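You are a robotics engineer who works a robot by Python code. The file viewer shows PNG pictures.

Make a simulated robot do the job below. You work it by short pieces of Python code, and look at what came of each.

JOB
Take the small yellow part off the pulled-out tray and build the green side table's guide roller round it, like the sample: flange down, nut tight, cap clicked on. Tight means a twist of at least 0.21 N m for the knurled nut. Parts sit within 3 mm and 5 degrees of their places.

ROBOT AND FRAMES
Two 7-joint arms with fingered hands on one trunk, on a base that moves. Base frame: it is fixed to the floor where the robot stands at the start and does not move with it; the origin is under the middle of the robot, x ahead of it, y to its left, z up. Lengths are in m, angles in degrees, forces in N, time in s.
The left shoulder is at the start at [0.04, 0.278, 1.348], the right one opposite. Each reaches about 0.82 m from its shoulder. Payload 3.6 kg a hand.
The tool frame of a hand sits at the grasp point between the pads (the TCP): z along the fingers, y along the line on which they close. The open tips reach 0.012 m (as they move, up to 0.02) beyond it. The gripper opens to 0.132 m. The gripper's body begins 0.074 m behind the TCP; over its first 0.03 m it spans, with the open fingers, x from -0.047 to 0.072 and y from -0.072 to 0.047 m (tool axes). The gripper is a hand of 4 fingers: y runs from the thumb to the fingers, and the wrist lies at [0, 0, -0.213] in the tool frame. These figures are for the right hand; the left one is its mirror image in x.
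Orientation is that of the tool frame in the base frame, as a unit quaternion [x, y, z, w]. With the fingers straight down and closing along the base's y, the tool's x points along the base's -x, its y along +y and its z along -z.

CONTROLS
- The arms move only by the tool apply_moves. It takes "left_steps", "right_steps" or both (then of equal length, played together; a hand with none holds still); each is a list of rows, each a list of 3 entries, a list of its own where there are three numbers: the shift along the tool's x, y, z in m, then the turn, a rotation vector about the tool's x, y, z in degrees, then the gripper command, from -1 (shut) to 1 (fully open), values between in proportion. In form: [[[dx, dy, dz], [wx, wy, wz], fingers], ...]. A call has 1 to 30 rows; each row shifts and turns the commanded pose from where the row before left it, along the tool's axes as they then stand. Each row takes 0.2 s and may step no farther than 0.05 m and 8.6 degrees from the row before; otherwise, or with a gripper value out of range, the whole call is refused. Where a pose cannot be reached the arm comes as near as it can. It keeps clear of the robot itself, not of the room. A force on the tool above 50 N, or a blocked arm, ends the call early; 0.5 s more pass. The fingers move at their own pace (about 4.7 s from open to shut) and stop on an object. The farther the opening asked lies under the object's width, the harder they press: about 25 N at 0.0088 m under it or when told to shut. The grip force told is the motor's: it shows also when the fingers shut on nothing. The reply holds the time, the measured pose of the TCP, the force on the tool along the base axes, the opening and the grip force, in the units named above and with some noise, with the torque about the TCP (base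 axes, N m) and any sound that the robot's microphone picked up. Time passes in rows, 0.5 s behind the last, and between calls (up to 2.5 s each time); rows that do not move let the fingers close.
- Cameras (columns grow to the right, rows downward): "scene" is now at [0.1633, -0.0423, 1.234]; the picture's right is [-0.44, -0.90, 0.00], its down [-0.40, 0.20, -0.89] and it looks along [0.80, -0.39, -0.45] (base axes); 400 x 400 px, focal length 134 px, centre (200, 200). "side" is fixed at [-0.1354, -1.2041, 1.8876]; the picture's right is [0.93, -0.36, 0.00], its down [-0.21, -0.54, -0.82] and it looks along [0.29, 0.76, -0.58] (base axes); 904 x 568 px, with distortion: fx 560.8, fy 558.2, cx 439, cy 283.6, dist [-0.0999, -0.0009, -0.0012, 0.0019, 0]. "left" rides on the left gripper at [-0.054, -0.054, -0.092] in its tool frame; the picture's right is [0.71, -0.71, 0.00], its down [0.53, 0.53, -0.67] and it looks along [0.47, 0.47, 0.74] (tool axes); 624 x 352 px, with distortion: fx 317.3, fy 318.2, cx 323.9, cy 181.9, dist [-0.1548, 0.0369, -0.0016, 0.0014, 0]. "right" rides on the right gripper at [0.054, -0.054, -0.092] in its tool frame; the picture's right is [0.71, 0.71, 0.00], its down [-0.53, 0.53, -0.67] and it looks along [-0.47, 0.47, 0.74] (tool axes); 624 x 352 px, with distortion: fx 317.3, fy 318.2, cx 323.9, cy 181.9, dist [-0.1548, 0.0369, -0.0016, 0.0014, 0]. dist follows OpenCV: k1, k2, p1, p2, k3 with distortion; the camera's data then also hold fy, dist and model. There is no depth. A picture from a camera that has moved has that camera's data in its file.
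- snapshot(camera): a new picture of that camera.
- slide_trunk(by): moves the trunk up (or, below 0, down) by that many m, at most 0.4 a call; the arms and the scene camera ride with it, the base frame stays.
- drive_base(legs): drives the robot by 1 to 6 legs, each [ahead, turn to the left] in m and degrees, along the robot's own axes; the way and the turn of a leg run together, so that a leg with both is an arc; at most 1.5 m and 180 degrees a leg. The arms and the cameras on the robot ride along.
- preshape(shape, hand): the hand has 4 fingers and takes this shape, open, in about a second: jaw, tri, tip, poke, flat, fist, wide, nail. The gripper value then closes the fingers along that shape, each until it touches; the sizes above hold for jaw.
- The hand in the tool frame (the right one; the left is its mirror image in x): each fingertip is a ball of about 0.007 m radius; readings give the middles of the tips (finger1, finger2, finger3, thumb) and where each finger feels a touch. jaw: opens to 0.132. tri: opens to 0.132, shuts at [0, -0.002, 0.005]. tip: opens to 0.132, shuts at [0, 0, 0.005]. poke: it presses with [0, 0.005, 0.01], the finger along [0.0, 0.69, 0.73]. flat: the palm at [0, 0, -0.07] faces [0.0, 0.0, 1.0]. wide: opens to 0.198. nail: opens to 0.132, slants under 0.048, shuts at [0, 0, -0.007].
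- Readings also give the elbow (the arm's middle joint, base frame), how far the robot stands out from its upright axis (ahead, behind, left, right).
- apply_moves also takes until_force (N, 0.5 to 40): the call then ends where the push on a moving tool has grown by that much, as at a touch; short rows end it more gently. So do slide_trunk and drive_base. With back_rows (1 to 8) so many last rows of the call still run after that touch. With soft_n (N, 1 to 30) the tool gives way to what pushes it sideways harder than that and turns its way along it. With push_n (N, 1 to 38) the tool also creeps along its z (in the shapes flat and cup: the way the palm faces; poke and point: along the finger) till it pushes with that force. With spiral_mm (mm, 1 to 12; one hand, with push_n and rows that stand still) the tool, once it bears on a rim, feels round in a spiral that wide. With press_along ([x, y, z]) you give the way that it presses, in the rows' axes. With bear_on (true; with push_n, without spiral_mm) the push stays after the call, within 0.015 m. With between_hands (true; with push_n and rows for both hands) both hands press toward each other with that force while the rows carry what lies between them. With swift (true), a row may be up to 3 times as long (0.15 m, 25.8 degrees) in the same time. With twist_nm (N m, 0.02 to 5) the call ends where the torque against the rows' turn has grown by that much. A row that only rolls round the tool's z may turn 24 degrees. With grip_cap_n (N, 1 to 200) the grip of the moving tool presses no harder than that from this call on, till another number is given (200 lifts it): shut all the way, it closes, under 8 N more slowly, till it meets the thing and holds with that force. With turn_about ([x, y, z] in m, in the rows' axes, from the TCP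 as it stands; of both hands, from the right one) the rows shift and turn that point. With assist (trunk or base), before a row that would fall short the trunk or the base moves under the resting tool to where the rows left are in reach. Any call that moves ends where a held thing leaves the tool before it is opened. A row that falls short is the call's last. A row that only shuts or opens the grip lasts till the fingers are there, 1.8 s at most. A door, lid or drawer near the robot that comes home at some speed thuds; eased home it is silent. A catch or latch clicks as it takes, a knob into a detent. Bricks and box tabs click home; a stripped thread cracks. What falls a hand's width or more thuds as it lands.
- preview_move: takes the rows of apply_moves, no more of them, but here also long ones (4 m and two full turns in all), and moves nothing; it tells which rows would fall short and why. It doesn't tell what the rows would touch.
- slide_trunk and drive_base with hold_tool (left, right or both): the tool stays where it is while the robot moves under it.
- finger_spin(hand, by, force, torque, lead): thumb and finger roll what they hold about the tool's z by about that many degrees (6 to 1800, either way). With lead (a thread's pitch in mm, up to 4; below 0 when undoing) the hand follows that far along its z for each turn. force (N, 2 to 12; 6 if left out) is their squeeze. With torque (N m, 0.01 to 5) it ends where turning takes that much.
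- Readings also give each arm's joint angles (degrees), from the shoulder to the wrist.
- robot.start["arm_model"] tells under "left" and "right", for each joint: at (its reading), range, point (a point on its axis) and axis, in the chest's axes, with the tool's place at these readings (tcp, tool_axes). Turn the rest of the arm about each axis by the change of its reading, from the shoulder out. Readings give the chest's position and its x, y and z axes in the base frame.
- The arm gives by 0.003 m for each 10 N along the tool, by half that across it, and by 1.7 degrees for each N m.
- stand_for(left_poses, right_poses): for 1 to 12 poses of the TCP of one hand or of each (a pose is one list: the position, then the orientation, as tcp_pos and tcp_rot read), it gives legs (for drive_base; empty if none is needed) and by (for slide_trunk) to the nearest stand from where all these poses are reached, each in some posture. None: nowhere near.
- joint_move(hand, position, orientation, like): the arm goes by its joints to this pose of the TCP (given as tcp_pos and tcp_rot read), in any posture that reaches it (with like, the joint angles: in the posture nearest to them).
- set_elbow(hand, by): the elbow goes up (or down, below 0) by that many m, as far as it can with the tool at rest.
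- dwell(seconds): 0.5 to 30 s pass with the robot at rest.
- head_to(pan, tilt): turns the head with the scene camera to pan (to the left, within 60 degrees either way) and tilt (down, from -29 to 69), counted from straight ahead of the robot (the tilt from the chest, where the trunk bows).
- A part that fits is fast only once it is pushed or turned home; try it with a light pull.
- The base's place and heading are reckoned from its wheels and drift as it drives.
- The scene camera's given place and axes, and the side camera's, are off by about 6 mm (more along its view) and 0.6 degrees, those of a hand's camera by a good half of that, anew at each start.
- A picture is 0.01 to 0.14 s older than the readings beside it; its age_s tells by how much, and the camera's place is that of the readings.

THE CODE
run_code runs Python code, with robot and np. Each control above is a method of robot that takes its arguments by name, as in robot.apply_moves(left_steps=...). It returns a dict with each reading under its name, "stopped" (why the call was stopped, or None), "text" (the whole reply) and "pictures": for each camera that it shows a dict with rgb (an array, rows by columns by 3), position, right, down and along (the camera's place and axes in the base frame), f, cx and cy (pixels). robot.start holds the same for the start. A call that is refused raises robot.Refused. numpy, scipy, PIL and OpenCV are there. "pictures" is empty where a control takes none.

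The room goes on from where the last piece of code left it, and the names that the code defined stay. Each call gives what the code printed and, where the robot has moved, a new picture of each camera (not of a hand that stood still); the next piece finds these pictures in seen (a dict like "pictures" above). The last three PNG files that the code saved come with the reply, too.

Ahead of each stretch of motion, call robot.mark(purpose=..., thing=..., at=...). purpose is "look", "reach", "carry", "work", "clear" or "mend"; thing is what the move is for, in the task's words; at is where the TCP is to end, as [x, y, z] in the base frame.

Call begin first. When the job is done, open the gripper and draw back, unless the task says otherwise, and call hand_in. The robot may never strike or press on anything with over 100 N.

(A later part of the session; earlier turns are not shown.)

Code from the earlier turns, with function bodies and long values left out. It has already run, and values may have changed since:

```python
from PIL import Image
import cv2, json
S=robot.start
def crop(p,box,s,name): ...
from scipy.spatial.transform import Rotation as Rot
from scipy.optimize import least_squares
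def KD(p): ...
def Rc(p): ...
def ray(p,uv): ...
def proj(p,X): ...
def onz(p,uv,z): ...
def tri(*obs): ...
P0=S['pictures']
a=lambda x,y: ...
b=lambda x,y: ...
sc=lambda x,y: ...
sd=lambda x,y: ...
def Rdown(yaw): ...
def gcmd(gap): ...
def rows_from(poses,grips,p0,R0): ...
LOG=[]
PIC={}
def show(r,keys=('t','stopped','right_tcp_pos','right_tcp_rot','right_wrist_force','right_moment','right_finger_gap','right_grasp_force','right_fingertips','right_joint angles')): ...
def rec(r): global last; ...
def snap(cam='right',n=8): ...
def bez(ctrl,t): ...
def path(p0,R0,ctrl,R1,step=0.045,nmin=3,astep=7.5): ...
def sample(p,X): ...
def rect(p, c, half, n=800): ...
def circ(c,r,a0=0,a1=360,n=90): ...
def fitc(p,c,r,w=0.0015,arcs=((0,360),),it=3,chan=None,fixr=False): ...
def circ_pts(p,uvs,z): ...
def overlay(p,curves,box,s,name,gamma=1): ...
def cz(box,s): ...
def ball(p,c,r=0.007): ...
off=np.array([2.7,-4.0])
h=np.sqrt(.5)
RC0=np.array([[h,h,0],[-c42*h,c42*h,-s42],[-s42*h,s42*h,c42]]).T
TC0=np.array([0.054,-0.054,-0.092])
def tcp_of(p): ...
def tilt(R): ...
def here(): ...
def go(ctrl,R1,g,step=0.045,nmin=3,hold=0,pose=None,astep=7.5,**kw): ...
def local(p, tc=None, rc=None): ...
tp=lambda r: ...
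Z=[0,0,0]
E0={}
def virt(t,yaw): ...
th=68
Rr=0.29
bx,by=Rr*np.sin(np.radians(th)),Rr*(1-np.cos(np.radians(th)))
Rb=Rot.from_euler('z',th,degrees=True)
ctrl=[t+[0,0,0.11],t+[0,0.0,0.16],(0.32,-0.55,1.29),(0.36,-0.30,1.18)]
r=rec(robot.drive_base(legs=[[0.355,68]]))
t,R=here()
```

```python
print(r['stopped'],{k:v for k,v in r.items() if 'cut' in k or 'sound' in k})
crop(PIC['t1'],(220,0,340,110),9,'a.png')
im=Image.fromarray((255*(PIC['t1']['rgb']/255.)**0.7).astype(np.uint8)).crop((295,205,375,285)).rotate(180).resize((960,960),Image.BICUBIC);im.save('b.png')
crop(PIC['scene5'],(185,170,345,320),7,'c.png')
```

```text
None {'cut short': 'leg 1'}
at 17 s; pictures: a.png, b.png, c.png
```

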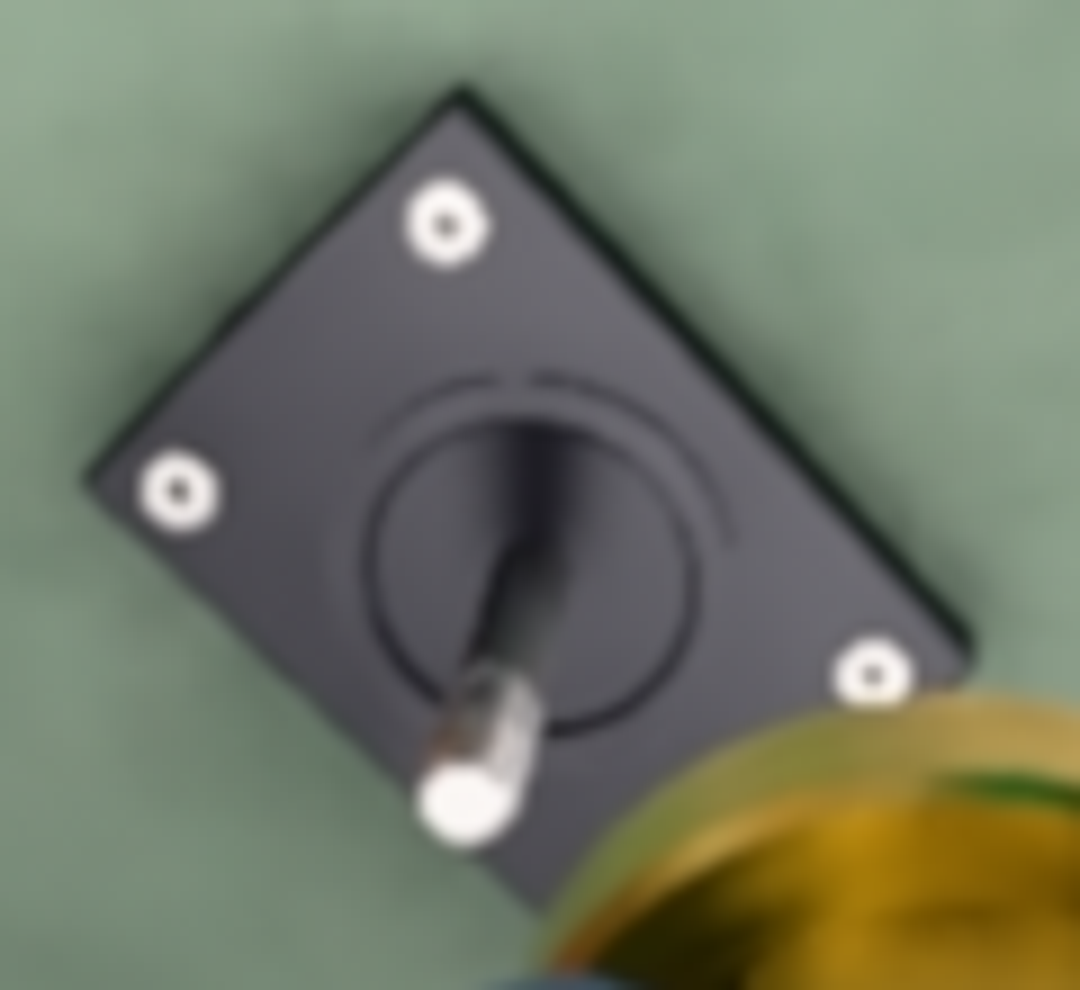

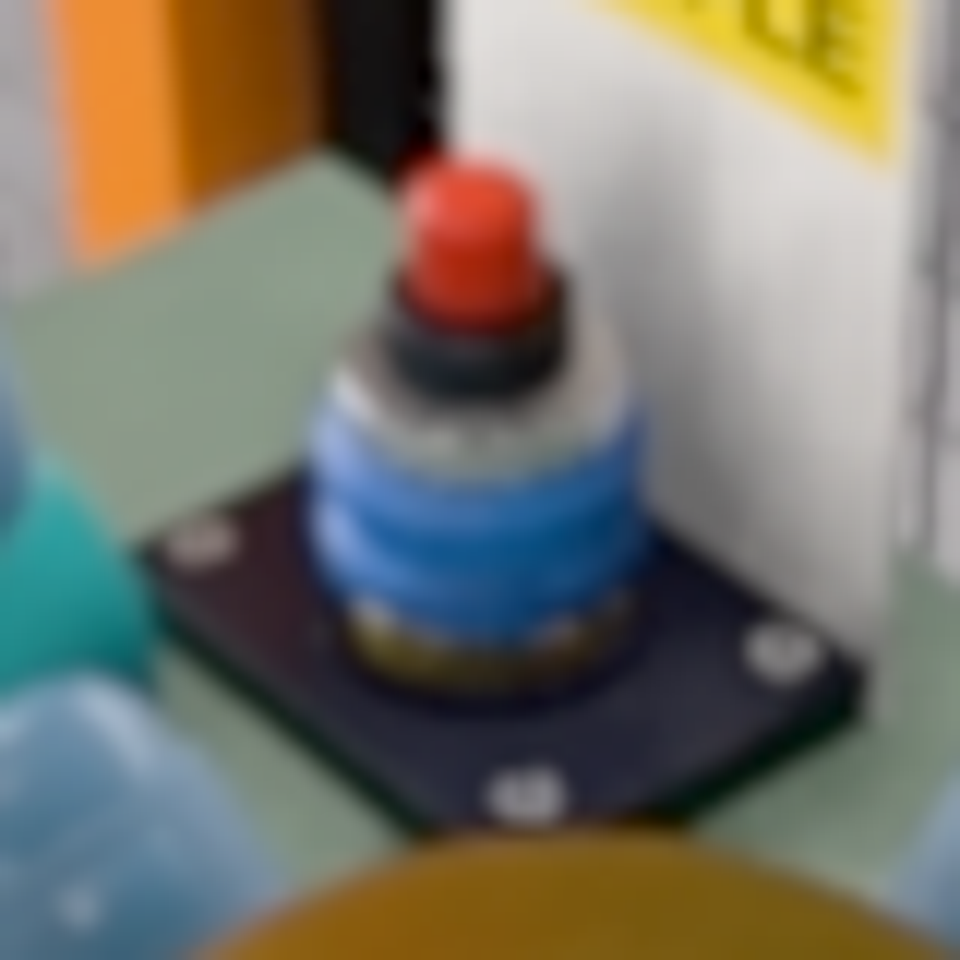

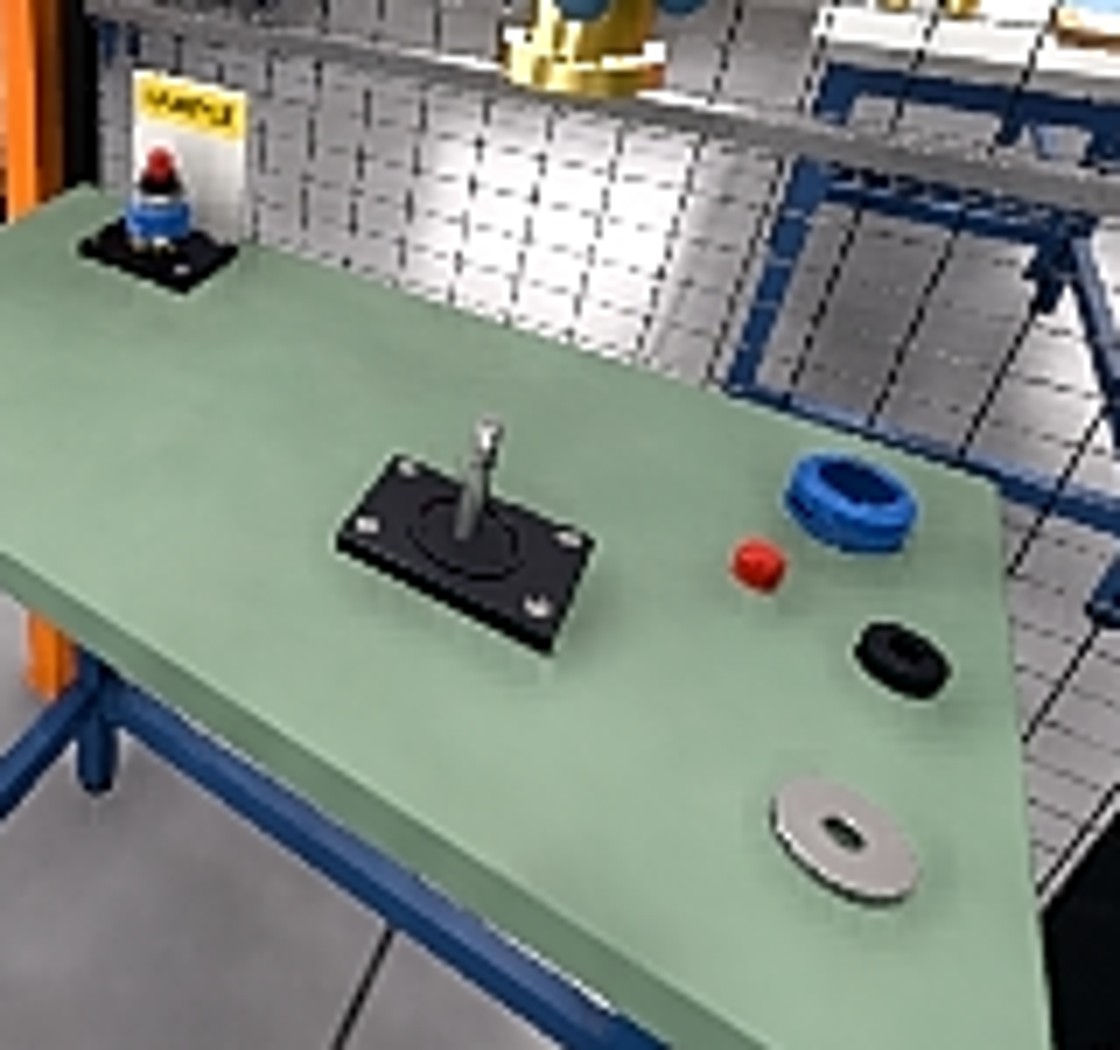

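```python
A1=cz((220,0),9);Sc=cz((185,170),7);A1b=cz((40,0),5)
F={'s1':{'t1':A1(446,224),'scene5':Sc(538,606),'start':b(558,393)},
   's2':{'t1':A1(179,491),'scene5':Sc(570,538),'start':b(489,440)},
   's3':{'t1':A1(873,676),'scene5':Sc(367,524),'start':b(668,458)},
   'top':{'t1':A1(464,803),'scene5':Sc(489,424),'start':b(587,557)},
   'cap':{'t1':A1b(642,180),'scene5':Sc(762,558),'start':b(317,420)},
   'roller':{'t1':A1b(381,302),'scene5':Sc(856,480),'start':b(194,475)},
   'corner2':{'t1':A1b(95,325),'scene5':Sc(998,488),'start':b(46,424)}}
for k,v in F.items():
    print(k,*tri((PIC['t1'],v['t1']),(PIC['scene5'],v['scene5'])),'|',*tri((PIC['t1'],v['t1']),(PIC['start'],v['start'])))
t,R=here()
overlay(PIC['scene5'],[circ(t+[0,0,-0.034],0.0225,n=30),circ(t+[0,0,0.005],0.016,n=30)],(245,145,295,195),16,'c.png')
```

```text
s1 [0.8128 0.369  0.8465] [0.0043, 0.0043] | [0.8057 0.3705 0.8712] [0.0004, 0.0004]
s2 [0.8723 0.3718 0.8448] [0.0044, 0.0044] | [0.8606 0.373  0.8723] [0.0003, 0.0003]
s3 [0.8083 0.4606 0.8459] [0.0048, 0.0048] | [0.801  0.4567 0.873 ] [0.0005, 0.0005]
top [0.842  0.418  0.9178] [0.0042, 0.0042] | [0.8313 0.4159 0.9421] [0.0001, 0.0001]
cap [0.9327 0.2891 0.8382] [0.0038, 0.0038] | [0.9154 0.295  0.8703] [0.0012, 0.0012]
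roller [1.008  0.2596 0.8583] [0.0027, 0.0027] | [0.9867 0.2664 0.8865] [0.0009, 0.0009]
corner2 [1.127  0.186  0.8137] [0.0036, 0.0036] | [1.074  0.2063 0.8507] [0.0123, 0.0123]
at 17 s; pictures: c.png
```

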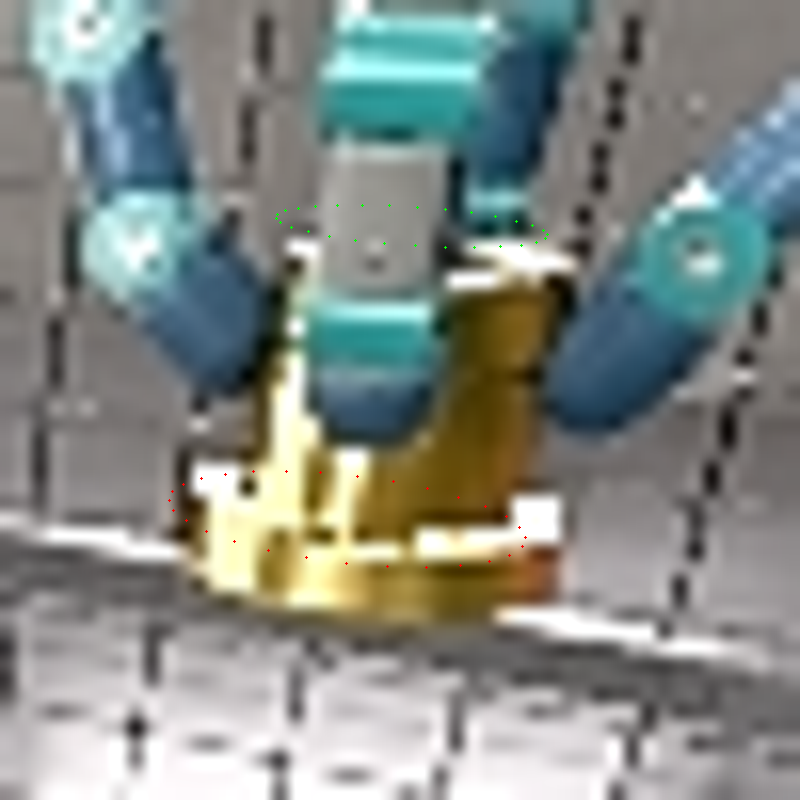

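```python
robot.mark(purpose='carry',thing='small yellow part',at=[0.833,0.416,0.905])
YAW=7
go([(0.832,0.416,1.14),(0.832,0.416,1.06)],Rdown(YAW),-1,step=0.035)
PIC['t2']=snap(n=16);PIC['scene6']=snap('scene');PIC['side6']=snap('side')
crop(PIC['t2'],(240,0,410,110),7,'a.png')
```

```text
t: 19.7
right_tcp_pos: [0.8319, 0.4181, 1.0619]
right_tcp_rot: [-0.062, 0.998, 0.001, 0.002]
right_wrist_force: [-0.4, 0.2, -2.2]
right_moment: [0.0, 0.01, -0.05]
right_finger_gap: 0.0297
right_grasp_force: 20.2
right_shape: jaw
right_fingertips: [[0.021, -0.0002, 0.0047], [0.0, 0.0203, 0.0053], [-0.0192, 0.0002, 0.0036], [0.0005, -0.0213, 0.0047]]
right_touch: [[0.0184, -0.0003, 0.0045], [-0.0001, 0.0159, 0.0048], [-0.016, 0.0, 0.0044], [-0.0005, -0.0167, 0.0054]]
right_joint angles: [81.3, 78.8, -97.1, 107.6, 93.8, -64.8, 13.2]
right_elbow: [0.8936, 0.159, 1.3937]
right joints allow a turn about the tool's z of: [160.0, -180.0]
trunk travel left (down, up): [-0.607, 0.069]
robot x, y, heading: [0.3175, 0.1753, 67.0]
stands out: [0.476, 0.259, 0.569, 0.612]
chest position: [0.3192, 0.1752, 1.3289]
rows 9 cam tcp [0.8311 0.4177 1.0608] [0.082  0.0689 7.0757]
at 20 s; pictures: scene, right, side, a.png
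```

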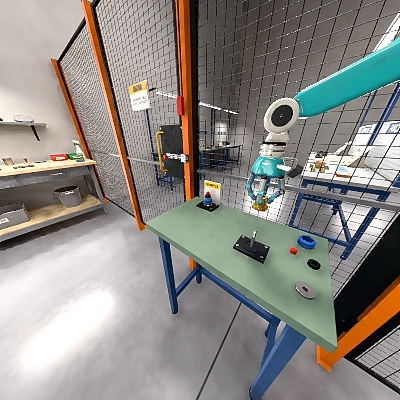

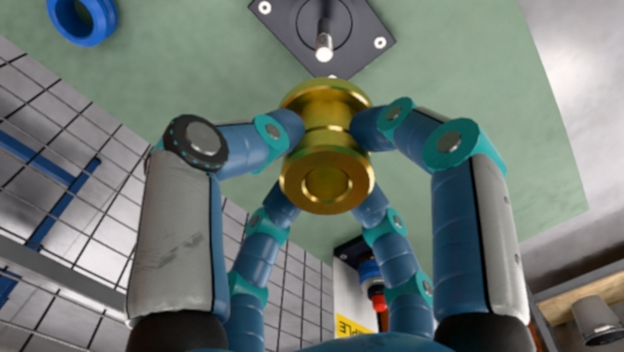

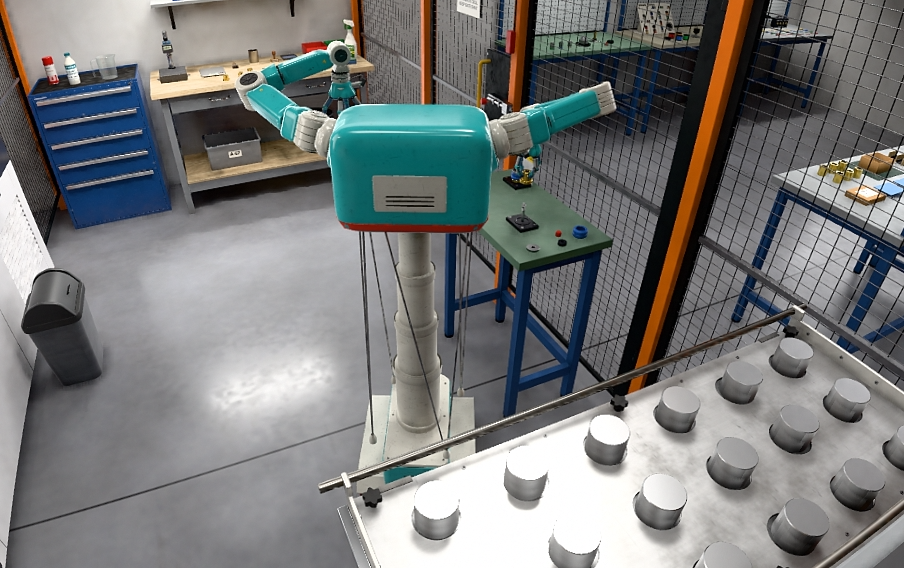

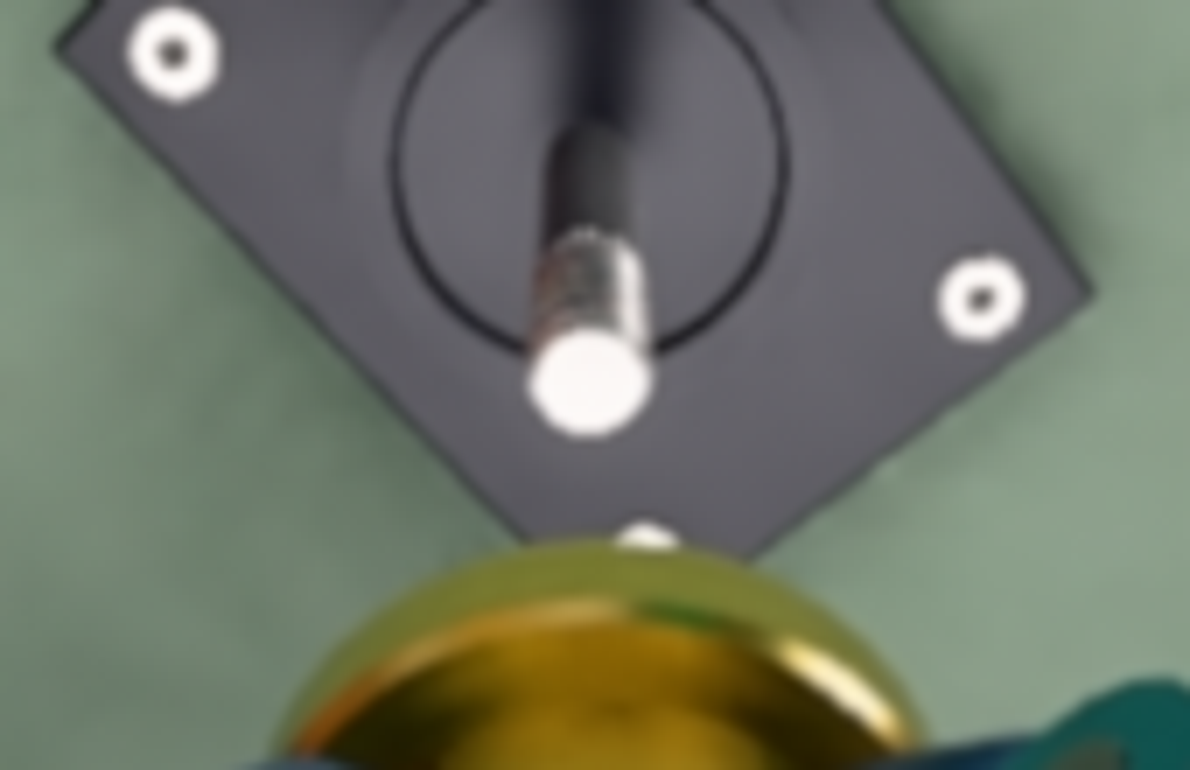

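```python
A2=cz((240,0),7)
def blob(p,uv,rad,lo=130,hi=235):
    g=p['f32'].min(2);H,W=g.shape;yy,xx=np.mgrid[:H,:W]
    for i in range(3):
        d=np.hypot(xx-uv[0],yy-uv[1]);w=np.clip((g-lo)/(hi-lo),0,1)*(d<rad);w[d<rad*.45]=1
        uv=((w*xx).sum()/w.sum(),(w*yy).sum()/w.sum())
    return uv
F['s2']['t2']=blob(PIC['t2'],A2(174,54),9);F['s3']['t2']=blob(PIC['t2'],A2(981,298),9);F['top']['t2']=A2(589,383)
F['s2']['t1']=blob(PIC['t1'],F['s2']['t1'],7);F['s1']['t1']=blob(PIC['t1'],F['s1']['t1'],7)
for k in ['s2','s3','top']:
    print(k,*tri((PIC['t1'],F[k]['t1']),(PIC['t2'],F[k]['t2'])))
for z in [0.88,0.885,0.89]:
    print([fitc(PIC[k],onz(PIC['t1'],F['roller']['t1'],z),0.0175,0.003,arcs=ar)[:3] for k,ar in [('t1',((0,360),)),('t2',((-60,150),))]])
q=local(PIC['t2']);B3=cz((220,70),5)
top3=[B3(*x) for x in [(296,540),(535,722),(773,530),(535,366),(665,690),(400,690)]]
for z in [0.004,0.006,0.008]:
    c,rr=circ_pts(q,top3,z);print(c,rr,fitc(q,c,rr,0.0008,arcs=((10,80),(125,145),(-55,-35)))[:3])
for z in [-0.03,-0.034,-0.038]:
    c,rr=circ_pts(q,[A2(272,755),A2(595,537),A2(930,742),A2(400,605),A2(800,600)],z);print(c,rr,fitc(q,c,rr,0.001,arcs=((170,280),))[:3])
# fingertip outlines in the open-hand pictures
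overlay(local(PIC['start']),[ball(local(PIC['start']),t,0.0068) for t in tp(0.0728)],(100,0,560,280),3,'a.png')
```

```text
s2 [0.8595 0.3736 0.8736] [0.0006, 0.0006]
s3 [0.8006 0.4572 0.8731] [0.0003, 0.0003]
top [0.8299 0.4153 0.9459] [0.0004, 0.0004]
[(array([0.9913, 0.266 , 0.88  ]), np.float64(0.017089451525618003), 0.0001073577018203542), (array([0.9895, 0.267 , 0.88  ]), np.float64(0.017235361706590114), 9.948439927377761e-05)]
[(array([0.9875, 0.2668, 0.885 ]), np.float64(0.01687147968236494), 0.00010384812048440904), (array([0.9857, 0.2686, 0.885 ]), np.float64(0.016915609586451216), 9.992513876107452e-05)]
[(array([0.9836, 0.2676, 0.89  ]), np.float64(0.01665281335010231), 0.00010326382321163008), (array([0.9819, 0.2703, 0.89  ]), np.float64(0.016600417368179392), 0.00010004282670798663)]
[0.0013 0.0026 0.004 ] 0.017684036695362476 (array([0.0015, 0.0029, 0.004 ]), np.float64(0.017782057216084887), 4.787819282520839e-05)
[0.     0.0013 0.006 ] 0.017282126770467858 (array([0.0003, 0.0016, 0.006 ]), np.float64(0.017378342735780025), 4.007268391989678e-05)
[-0.0012  0.      0.008 ] 0.016880216845573257 (array([-0.001 ,  0.0003,  0.008 ]), np.float64(0.016972681494518214), 4.007268401988104e-05)
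[-0.0015 -0.0005 -0.03  ] 0.021941004807892822 (array([-0.0015, -0.0003, -0.03  ]), np.float64(0.022224603724914083), 6.582515026702651e-05)
[ 0.0002  0.0013 -0.034 ] 0.022660382014708984 (array([ 0.0003,  0.0014, -0.034 ]), np.float64(0.022950549427613858), 6.885500601622532e-05)
[ 0.0019  0.003  -0.038 ] 0.02337975922152512 (array([ 0.002 ,  0.0032, -0.038 ]), np.float64(0.023686815871808972), 6.691287891388495e-05)
at 20 s; pictures: a.png
```

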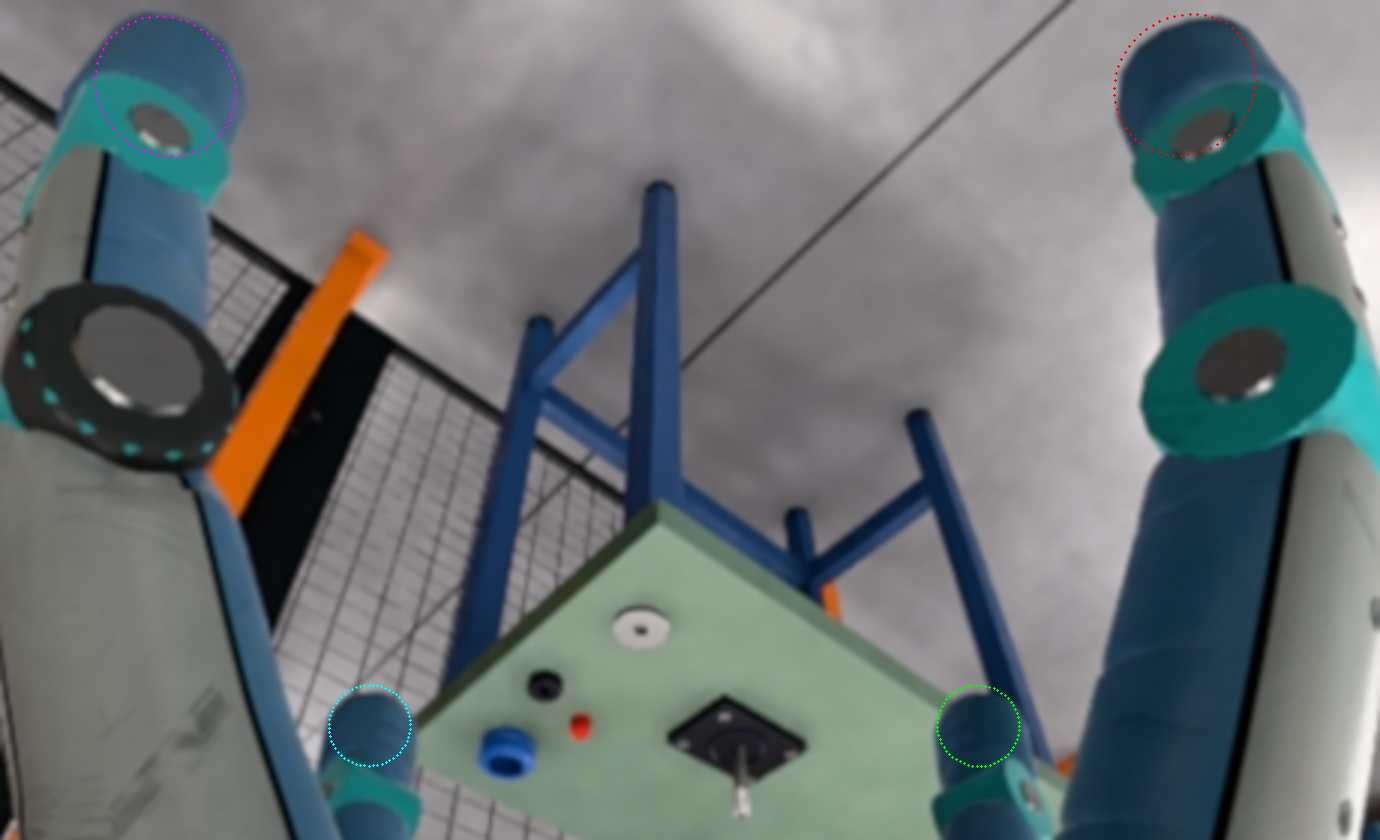

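```python
STUD=np.array([0.8300,0.4153,0.946])
go([(0.8309,0.4152,1.03),(0.8309,0.4152,0.988)],Rdown(YAW),-1,step=0.02)
PIC['t3']=snap(n=16);PIC['scene7']=snap('scene');PIC['side7']=snap('side')
crop(PIC['t3'],(220,0,430,130),6,'a.png');crop(PIC['scene7'],(230,205,285,270),14,'b.png');crop(PIC['side7'],(495,170,555,240),14,'c.png')
for k in ['s2','s3']:
    X=tri((PIC['t1'],F[k]['t1']),(PIC['t2'],F[k]['t2']))[0]
    F[k]['t3']=blob(PIC['t3'],proj(PIC['t3'],X)[0],12)
    print(k,X,onz(PIC['t3'],F[k]['t3'],X[2]),F[k]['t3'])
```

```text
t: 21.8
right_tcp_pos: [0.8312, 0.4156, 0.9887]
right_tcp_rot: [-0.061, 0.998, 0.001, 0.002]
right_wrist_force: [-1.0, 0.5, -3.2]
right_moment: [0.01, 0.0, -0.01]
right_finger_gap: 0.0297
right_grasp_force: 19.7
right_shape: jaw
right_fingertips: [[0.021, -0.0002, 0.0047], [0.0, 0.0203, 0.0053], [-0.0192, 0.0002, 0.0036], [0.0005, -0.0213, 0.0047]]
right_touch: [[0.0184, 0.0001, 0.0049], [0.0002, 0.0162, 0.0055], [-0.0161, -0.0002, 0.0039], [0.0006, -0.0174, 0.0052]]
right_joint angles: [73.3, 73.4, -98.8, 103.3, 87.6, -57.5, 14.8]
right_elbow: [0.8968, 0.1794, 1.3582]
right joints allow a turn about the tool's z of: [150.0, -180.0]
trunk travel left (down, up): [-0.607, 0.069]
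robot x, y, heading: [0.3175, 0.1752, 67.0]
stands out: [0.474, 0.261, 0.569, 0.606]
chest position: [0.3192, 0.1752, 1.3289]
rows 8 cam tcp [0.8304 0.4161 0.9887] [0.132  0.0847 6.9886]
s2 [0.8595 0.3736 0.8736] [0.8581 0.3752 0.8736] (np.float64(250.65581732902106), np.float64(35.421775507603144))
s3 [0.8006 0.4572 0.8731] [0.7998 0.458  0.8731] (np.float64(396.308165420044), np.float64(77.72945803429734))
at 22 s; pictures: scene, right, side, a.png, b.png, c.png
```

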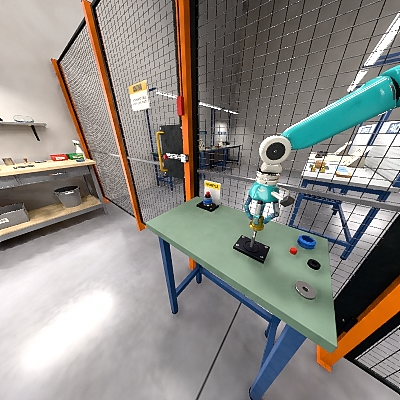

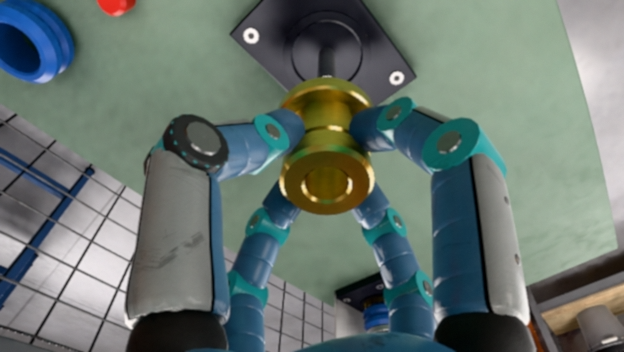

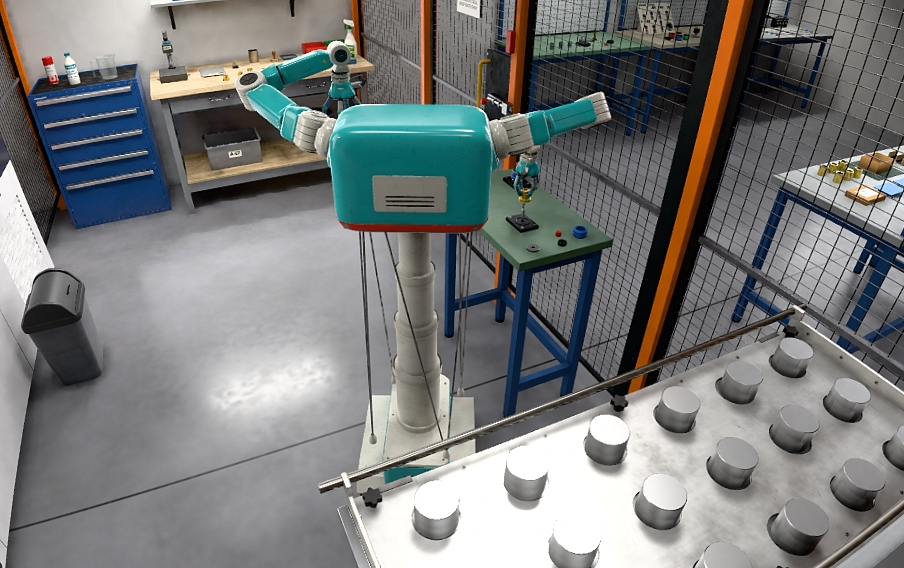

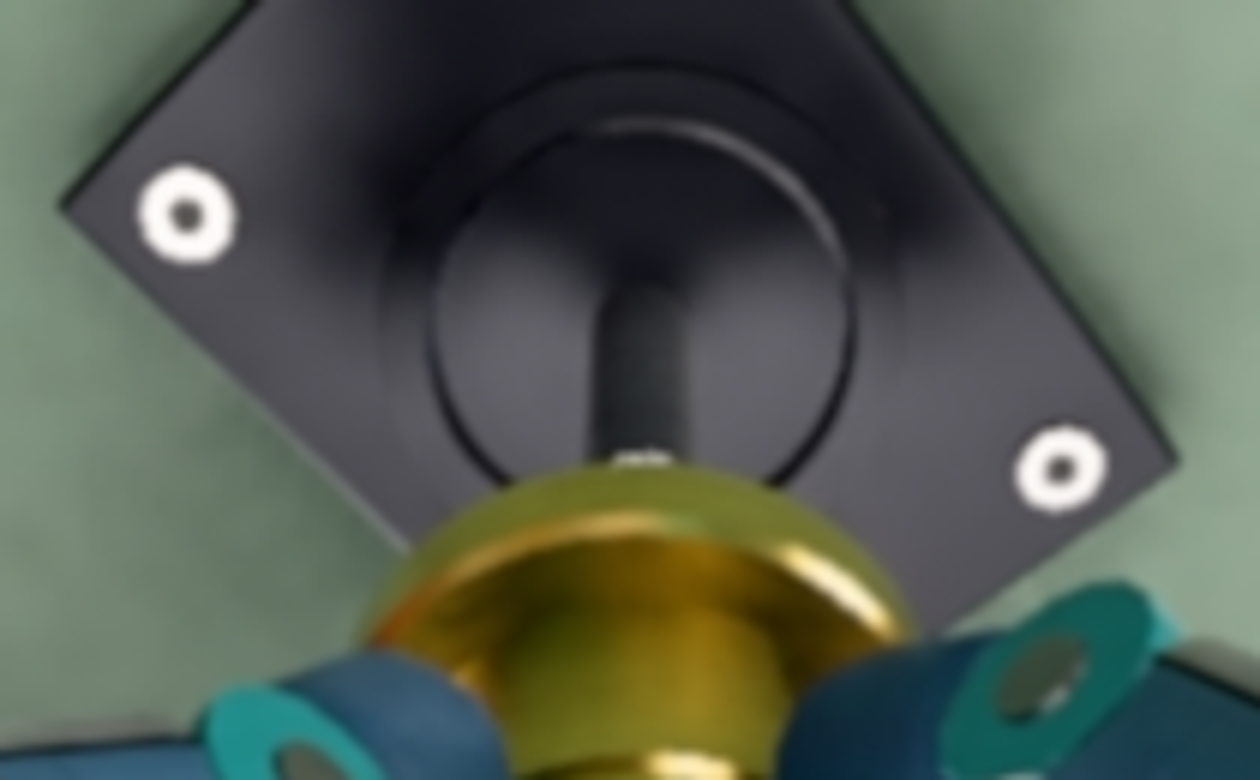

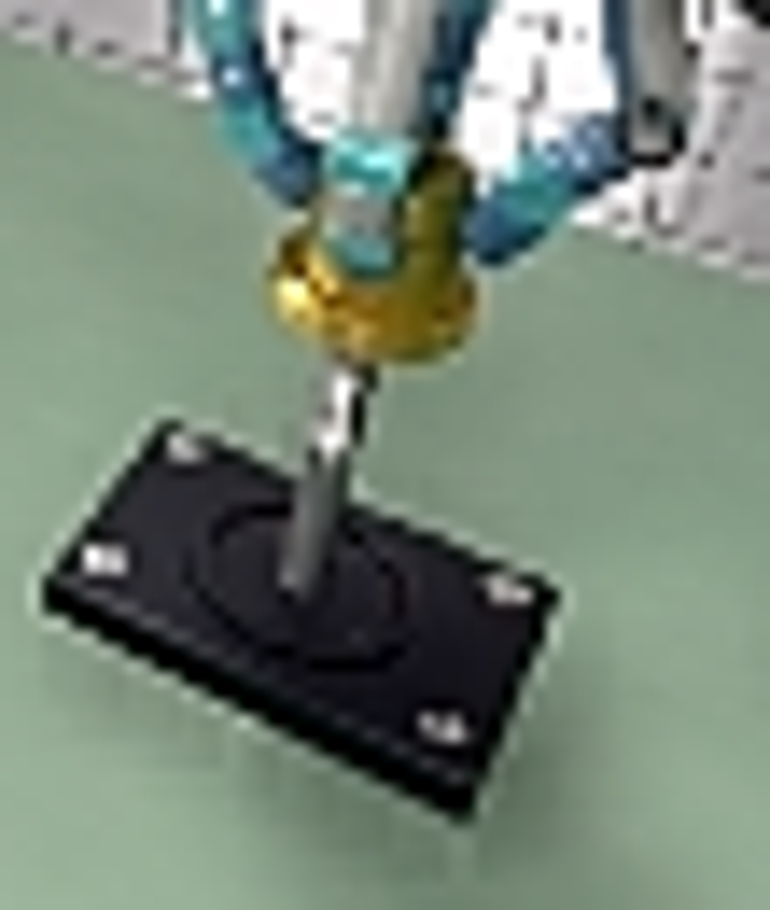

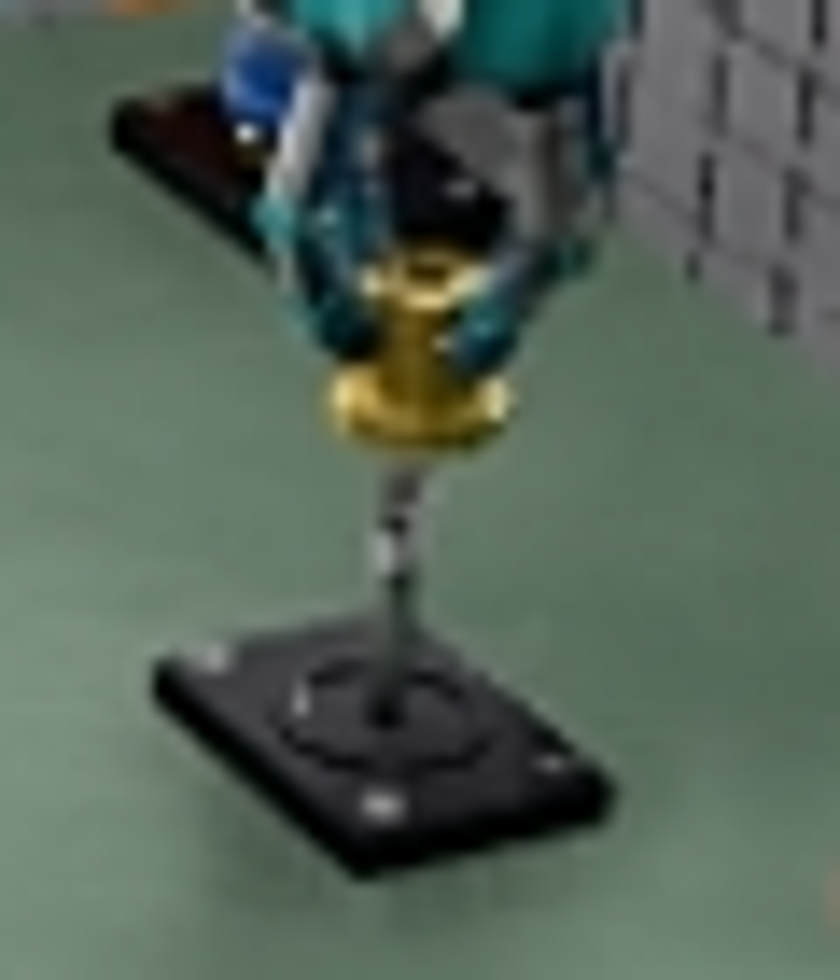

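```python
r=rec(robot.apply_moves(right_steps=[[[0,0,0.005],Z,-1]]*15+[[[0,0,0.002],Z,-1]]*9,until_force=6));show(r)
print(here()[0])
PIC['t4']=snap(n=16);crop(PIC['t4'],(200,20,450,240),4.5,'a.png')
```

```text
t: 23.3
right_tcp_pos: [0.8323, 0.414, 0.9741]
right_tcp_rot: [-0.062, 0.998, 0.002, 0.002]
right_wrist_force: [-1.2, 0.9, -1.6]
right_moment: [0.04, 0.04, 0.0]
right_finger_gap: 0.0297
right_grasp_force: 19.6
right_shape: jaw
right_fingertips: [[0.021, -0.0002, 0.0047], [0.0, 0.0193, 0.0037], [-0.0192, 0.0002, 0.0036], [0.0005, -0.0213, 0.0047]]
right_touch: [[0.0179, -0.0002, 0.0049], [0.0, 0.016, 0.0048], [-0.0163, -0.0002, 0.0039], [-0.0002, -0.0167, 0.005]]
right_joint angles: [71.5, 72.2, -98.9, 102.1, 86.2, -56.1, 15.2]
right_elbow: [0.8937, 0.1796, 1.3504]
right joints allow a turn about the tool's z of: [150.0, -180.0]
trunk travel left (down, up): [-0.607, 0.068]
robot x, y, heading: [0.3175, 0.1753, 67.0]
stands out: [0.473, 0.26, 0.569, 0.604]
chest position: [0.319, 0.1751, 1.3289]
stopped in row 5 (right hand): the force on the tool changed by as much as was asked; the commanded pose now lies on the row's line, as far along as the tool got
[0.8311 0.4145 0.9732]
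at 23 s; pictures: scene, right, side, a.png
```

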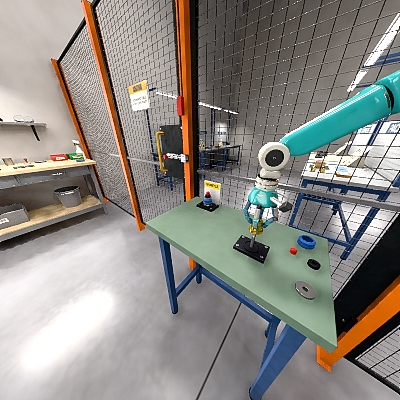

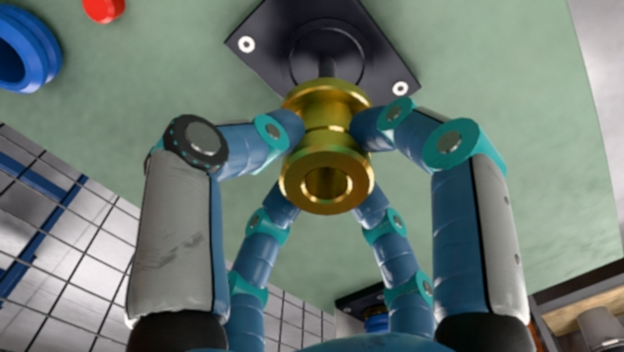

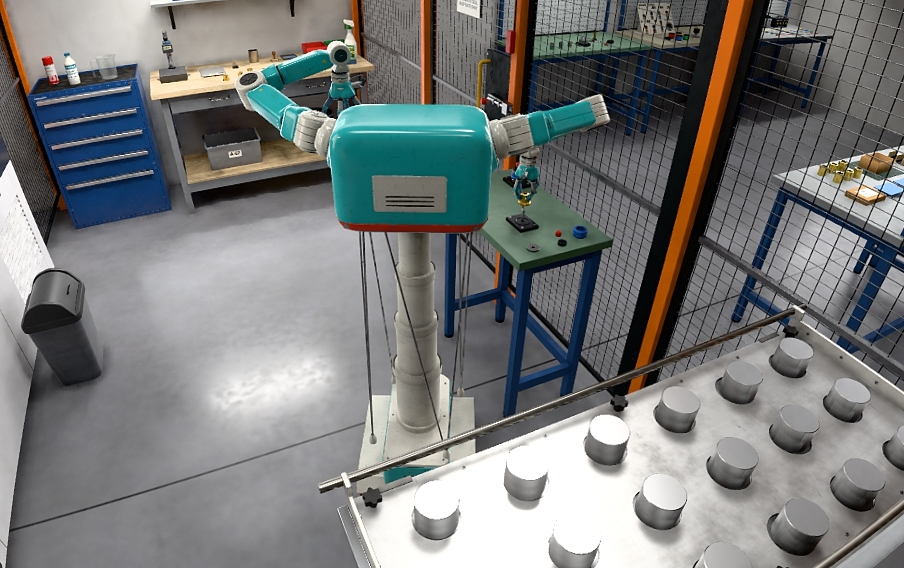

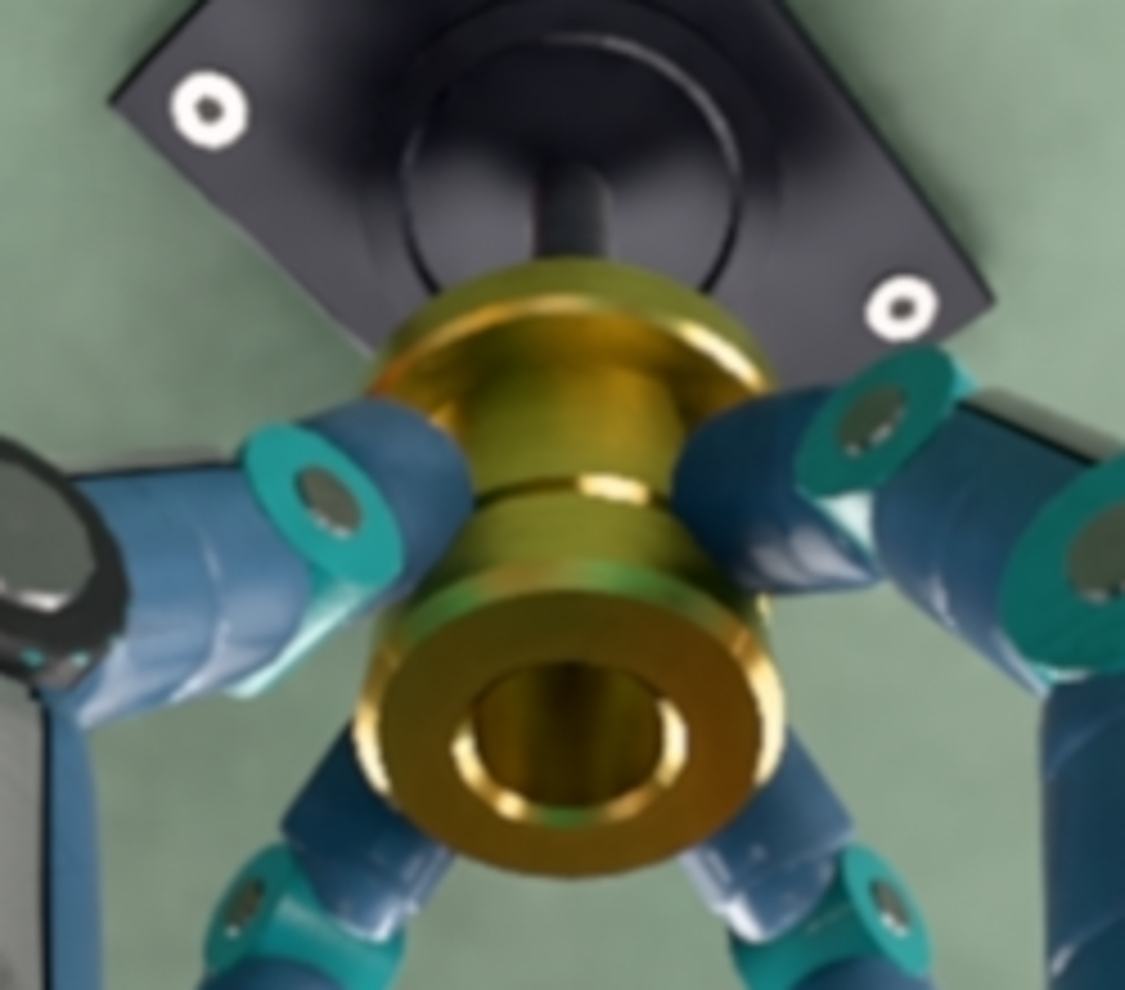

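```python
for k in ['s2','s3']:
    X=tri((PIC['t1'],F[k]['t1']),(PIC['t2'],F[k]['t2']))[0]
    F[k]['t4']=blob(PIC['t4'],proj(PIC['t4'],X)[0],11)
for v in ['t1','t2','t3','t4']:
    t,R=tcp_of(PIC[v])
    for z in [0.870,0.8735,0.877]:
        x2,x3=onz(PIC[v],F['s2'][v],z),onz(PIC[v],F['s3'][v],z)
        print(v,z,(x2+x3)/2,round(np.linalg.norm(x2-x3),5),'rel tcp',((x2+x3)/2-t)[:2])
# joint-based forward kinematics as a third pose estimate
AM=S['arm_model']['right']
def fk(r):
    q=np.array(r['right_joint angles'])-AM['at'];R=Rot.identity();t=np.zeros(3)
    for i in range(7):
        ax=np.array(AM['axis'][i]);ax/=np.linalg.norm(ax);pt=np.array(AM['point'][i]);Ri=Rot.from_rotvec(ax*np.radians(q[i]))
        t=t+R.apply(pt-Ri.apply(pt));R=R*Ri
    Cx=np.array(r['chest axes']).T
    return np.array(r['chest position'])+Cx@(R.apply(AM['tcp'])+t)
for r in LOG[-4:]:
    print(fk(r),r['right_tcp_pos'],tcp_of(r['pictures']['right'])[0] if r['pictures'] else None)
for v in ['t2','t3','t4']:
    q=local(PIC[v]);print(fitc(q,[-0.001,0.0003,0.008],0.017,0.0008,arcs=((10,80),(125,145),(-55,-35)))[:3],fitc(q,[-0.001,0.0003,-0.0313],0.0225,0.001,arcs=((170,280),))[:3])
print(fitc(q,[-0.001,0.0003,0.009],0.0086,0.0006)[:3],fitc(q,[-0.001,0.0003,0.008],0.0073,0.0006,arcs=((-50,140),))[:3])
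```

```text
t1 0.87 [0.8314 0.4157 0.87  ] 0.10349 rel tcp [0.0974 0.0271]
t1 0.8735 [0.8301 0.415  0.8735] 0.10259 rel tcp [0.0961 0.0264]
t1 0.877 [0.8289 0.4142 0.877 ] 0.10169 rel tcp [0.0949 0.0256]
t2 0.87 [0.8306 0.4165 0.87  ] 0.10307 rel tcp [-0.0005 -0.0011]
t2 0.8735 [0.83   0.4158 0.8735] 0.10179 rel tcp [-0.001  -0.0019]
t2 0.877 [0.8295 0.415  0.877 ] 0.10051 rel tcp [-0.0016 -0.0026]
t3 0.87 [0.8297 0.4175 0.87  ] 0.10291 rel tcp [-0.0007  0.0014]
t3 0.8735 [0.829  0.4165 0.8735] 0.1012 rel tcp [-0.0015  0.0004]
t3 0.877 [0.8282 0.4155 0.877 ] 0.09949 rel tcp [-0.0022 -0.0006]
t4 0.87 [0.831  0.4164 0.87  ] 0.10258 rel tcp [-0.0001  0.0019]
t4 0.8735 [0.8302 0.4152 0.8735] 0.10074 rel tcp [-0.0009  0.0007]
t4 0.877 [0.8293 0.4141 0.877 ] 0.09889 rel tcp [-0.0018 -0.0004]
[0.7342 0.3886 1.1819] [0.735, 0.3895, 1.1811] None
[0.8326 0.4164 1.0621] [0.8319, 0.4181, 1.0619] None
[0.8319 0.4134 0.9892] [0.8312, 0.4156, 0.9887] None
[0.832  0.4124 0.9741] [0.8323, 0.414, 0.9741] None
(array([-0.001 ,  0.0003,  0.008 ]), np.float64(0.016969306979916148), 4.019029630846806e-05) (array([-0.0009,  0.0002, -0.0313]), np.float64(0.02246061896431626), 6.569857564504497e-05)
(array([-0.001 ,  0.0002,  0.008 ]), np.float64(0.016997163625192283), 5.2991255894883904e-05) (array([-0.001 ,  0.0003, -0.0313]), np.float64(0.022482184492093105), 6.688831021442118e-05)
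(array([-0.0008,  0.0003,  0.008 ]), np.float64(0.016973388824795266), 7.455268834306687e-05) (array([-0.0007,  0.0006, -0.0313]), np.float64(0.02266122736885084), 6.768718905916793e-05)
(array([-0.0004,  0.0007,  0.009 ]), np.float64(0.009098269927671142), 6.34627253648292e-05) (array([-0.0003,  0.0008,  0.008 ]), np.float64(0.007682692099906684), 4.375486698594616e-05)
at 23 s; pictures: none, as the robot has not moved
```

```python
def segs(p,s=2.0):
    K,D=KD(p);K2=np.array([[317.3*s,0,400*s],[0,317.3*s,230*s],[0,0,1]])
    m1,m2=cv2.initUndistortRectifyMap(K,D,None,K2,(int(800*s),int(460*s)),cv2.CV_32FC1)
    g=cv2.remap(cv2.cvtColor(p['rgb'],cv2.COLOR_RGB2GRAY),m1,m2,cv2.INTER_CUBIC,borderMode=cv2.BORDER_CONSTANT)
    L=cv2.createLineSegmentDetector().detect(g)[0].reshape(-1,4)
    out=[];Ki=np.linalg.inv(K2)
    for x1,y1,x2,y2 in L:
        l=np.hypot(x2-x1,y2-y1)/s
        if l<22: continue
        n=np.cross(Ki@[x1,y1,1],Ki@[x2,y2,1]);n/=np.linalg.norm(n)
        if abs((Rc(p)@n)[2])<np.radians(1.3): out.append((n,l,(x1,y1,x2,y2)))
    return out,g
allS=[]
for v in ['start','b4','t1','t2','t3','t4']:
    sg,g=segs(PIC[v]);allS+=[(Rc(PIC[v]),n,l) for n,l,_ in sg]
    N=np.array([n for n,l,_ in sg]);W=np.array([l for n,l,_ in sg])/50
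    fw=Rc(PIC[v])[:,2].copy();fw[2]=0;fw/=np.linalg.norm(fw);rt=Rc(PIC[v])[:,0]
    f=least_squares(lambda x:W*np.degrees(Rot.from_rotvec(x[0]*rt+x[1]*fw,degrees=True).apply(N@Rc(PIC[v]).T)[:,2]),[0,0],loss='cauchy',f_scale=0.1)
    cov=np.linalg.inv(f.jac.T@f.jac)*np.median(np.abs(f.fun))**2*2.2
    print(v,len(sg),'pitch,roll',f.x,np.sqrt(np.diag(cov)),tilt(tcp_of(PIC[v])[1]))
```

```text
start 82 pitch,roll [0.2796 0.1577] [0.0568 0.0707] [-0.0336 -0.002  -0.1314]
b4 52 pitch,roll [0.0186 0.2531] [0.081  0.0879] [  0.103   -0.1503 -59.8496]
t1 78 pitch,roll [0.192 0.175] [0.1363 0.1239] [0.1793 0.0689 6.9876]
t2 47 pitch,roll [0.0239 0.0707] [0.1372 0.1372] [0.082  0.0689 7.0757]
t3 39 pitch,roll [-0.073   0.0014] [0.1341 0.0849] [0.132  0.0847 6.9886]
t4 36 pitch,roll [0.2258 0.2023] [0.1798 0.1547] [0.238  0.1565 7.0787]
at 23 s; pictures: none, as the robot has not moved
```

```python
def adj(p,dt=np.zeros(3),dr=np.zeros(3),cr=np.zeros(3)):
    # dt,dr: error of this reading (base axes, turn about the wrist); cr: mount turn in camera axes
    q=dict(p);t,R=tcp_of(p);w=t+R.apply([0,0,-0.2]);D=Rot.from_rotvec(dr,degrees=True)
    q['position']=w+D.apply(p['position']-w)+dt
    q['right'],q['down'],q['along']=(D.as_matrix()@Rc(p)@Rot.from_rotvec(cr,degrees=True).as_matrix()).T;return q
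CR0=RC0.T@(0.13*np.array([h,h,0])+0.14*np.array([-h,h,0]))
def plate_pts(x):
    cx,cy,z,ang,a_,b_,ht=x;Rz=Rot.from_euler('z',ang,degrees=True);c=np.array([cx,cy,z])
    return {'s1':c+Rz.apply([-a_,-b_,0]),'s2':c+Rz.apply([a_,-b_,0]),'s3':c+Rz.apply([-a_,b_,0]),'s4':c+Rz.apply([a_,b_,0]),'top':c+[0,0,ht]}
def BA(views):
    def res(x):
        pts=plate_pts(x[:7]);cr=x[7:10];out=list((cr-CR0)/[0.08,0.25,0.25])
        for i,v in enumerate(views):
            d=x[10+6*i:16+6*i];q=adj(PIC[v],d[:3],d[3:],cr);out+=list(d[:3]/0.0005)+list(d[3:]/0.1)
            for k in pts:
                if v in F.get(k,{}): out+=list((proj(q,pts[k])[0]-F[k][v])/(0.3 if k=='top' or (k,v)==('s3','t1') else 0.12))
        return np.array(out)
    x0=np.r_[0.831,0.417,0.868,3,0.028,0.044,0.073,CR0,np.zeros(6*len(views))]
    f=least_squares(res,x0,x_scale='jac');sd_=np.sqrt(np.diag(np.linalg.inv(f.jac.T@f.jac)))
    print('cost',2*f.cost,len(f.fun)-len(x0),f.x[:10],sd_[:10])
    for i,v in enumerate(views):
        d=f.x[10+6*i:16+6*i];t,R=tcp_of(adj(PIC[v],d[:3],d[3:]));top=plate_pts(f.x[:7])['top']
        print(v,t,tilt(R),'stud top in hand frame',Rdown(0).apply(R.inv().apply(top-t)))
    return f.x
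xb=BA(['t1','t2','t3','t4'])
CR=xb[7:10];RC1=RC0@Rot.from_rotvec(CR,degrees=True).as_matrix()
q=local(PIC['t4'],rc=RC1);print(fitc(q,[-0.001,0.0003,0.008],0.017,0.0008,arcs=((10,80),(125,145),(-55,-35)))[:3],fitc(q,[-0.001,0.0003,-0.0313],0.0225,0.001,arcs=((170,280),),fixr=True)[:3])
```

```text
cost 6.455238024333588 15 [0.8303 0.4174 0.8675 2.8275 0.028  0.0438 0.0736 0.1097 0.1822 0.0012] [0.0007 0.0007 0.0014 0.269  0.0002 0.0003 0.0006 0.0762 0.1737 0.1967]
t1 [0.7338 0.3891 1.1805] [0.1426 0.1459 6.9914] stud top in hand frame [ 0.0985  0.0158 -0.2397]
t2 [0.8312 0.4178 1.0608] [0.1199 0.0953 7.1034] stud top in hand frame [-0.0013 -0.0005 -0.1197]
t3 [0.8311 0.4154 0.9885] [ 0.2132 -0.0047  6.9735] stud top in hand frame [-0.0008  0.0021 -0.0474]
t4 [0.8306 0.4146 0.9733] [0.1754 0.1673 7.0817] stud top in hand frame [-0.0001  0.0027 -0.0322]
(array([-0.0013,  0.0003,  0.008 ]), np.float64(0.01694825959354943), 6.680155462915512e-05) (array([-0.0014,  0.0006, -0.0313]), 0.0225, 9.506305671613813e-05)
at 23 s; pictures: none, as the robot has not moved
```

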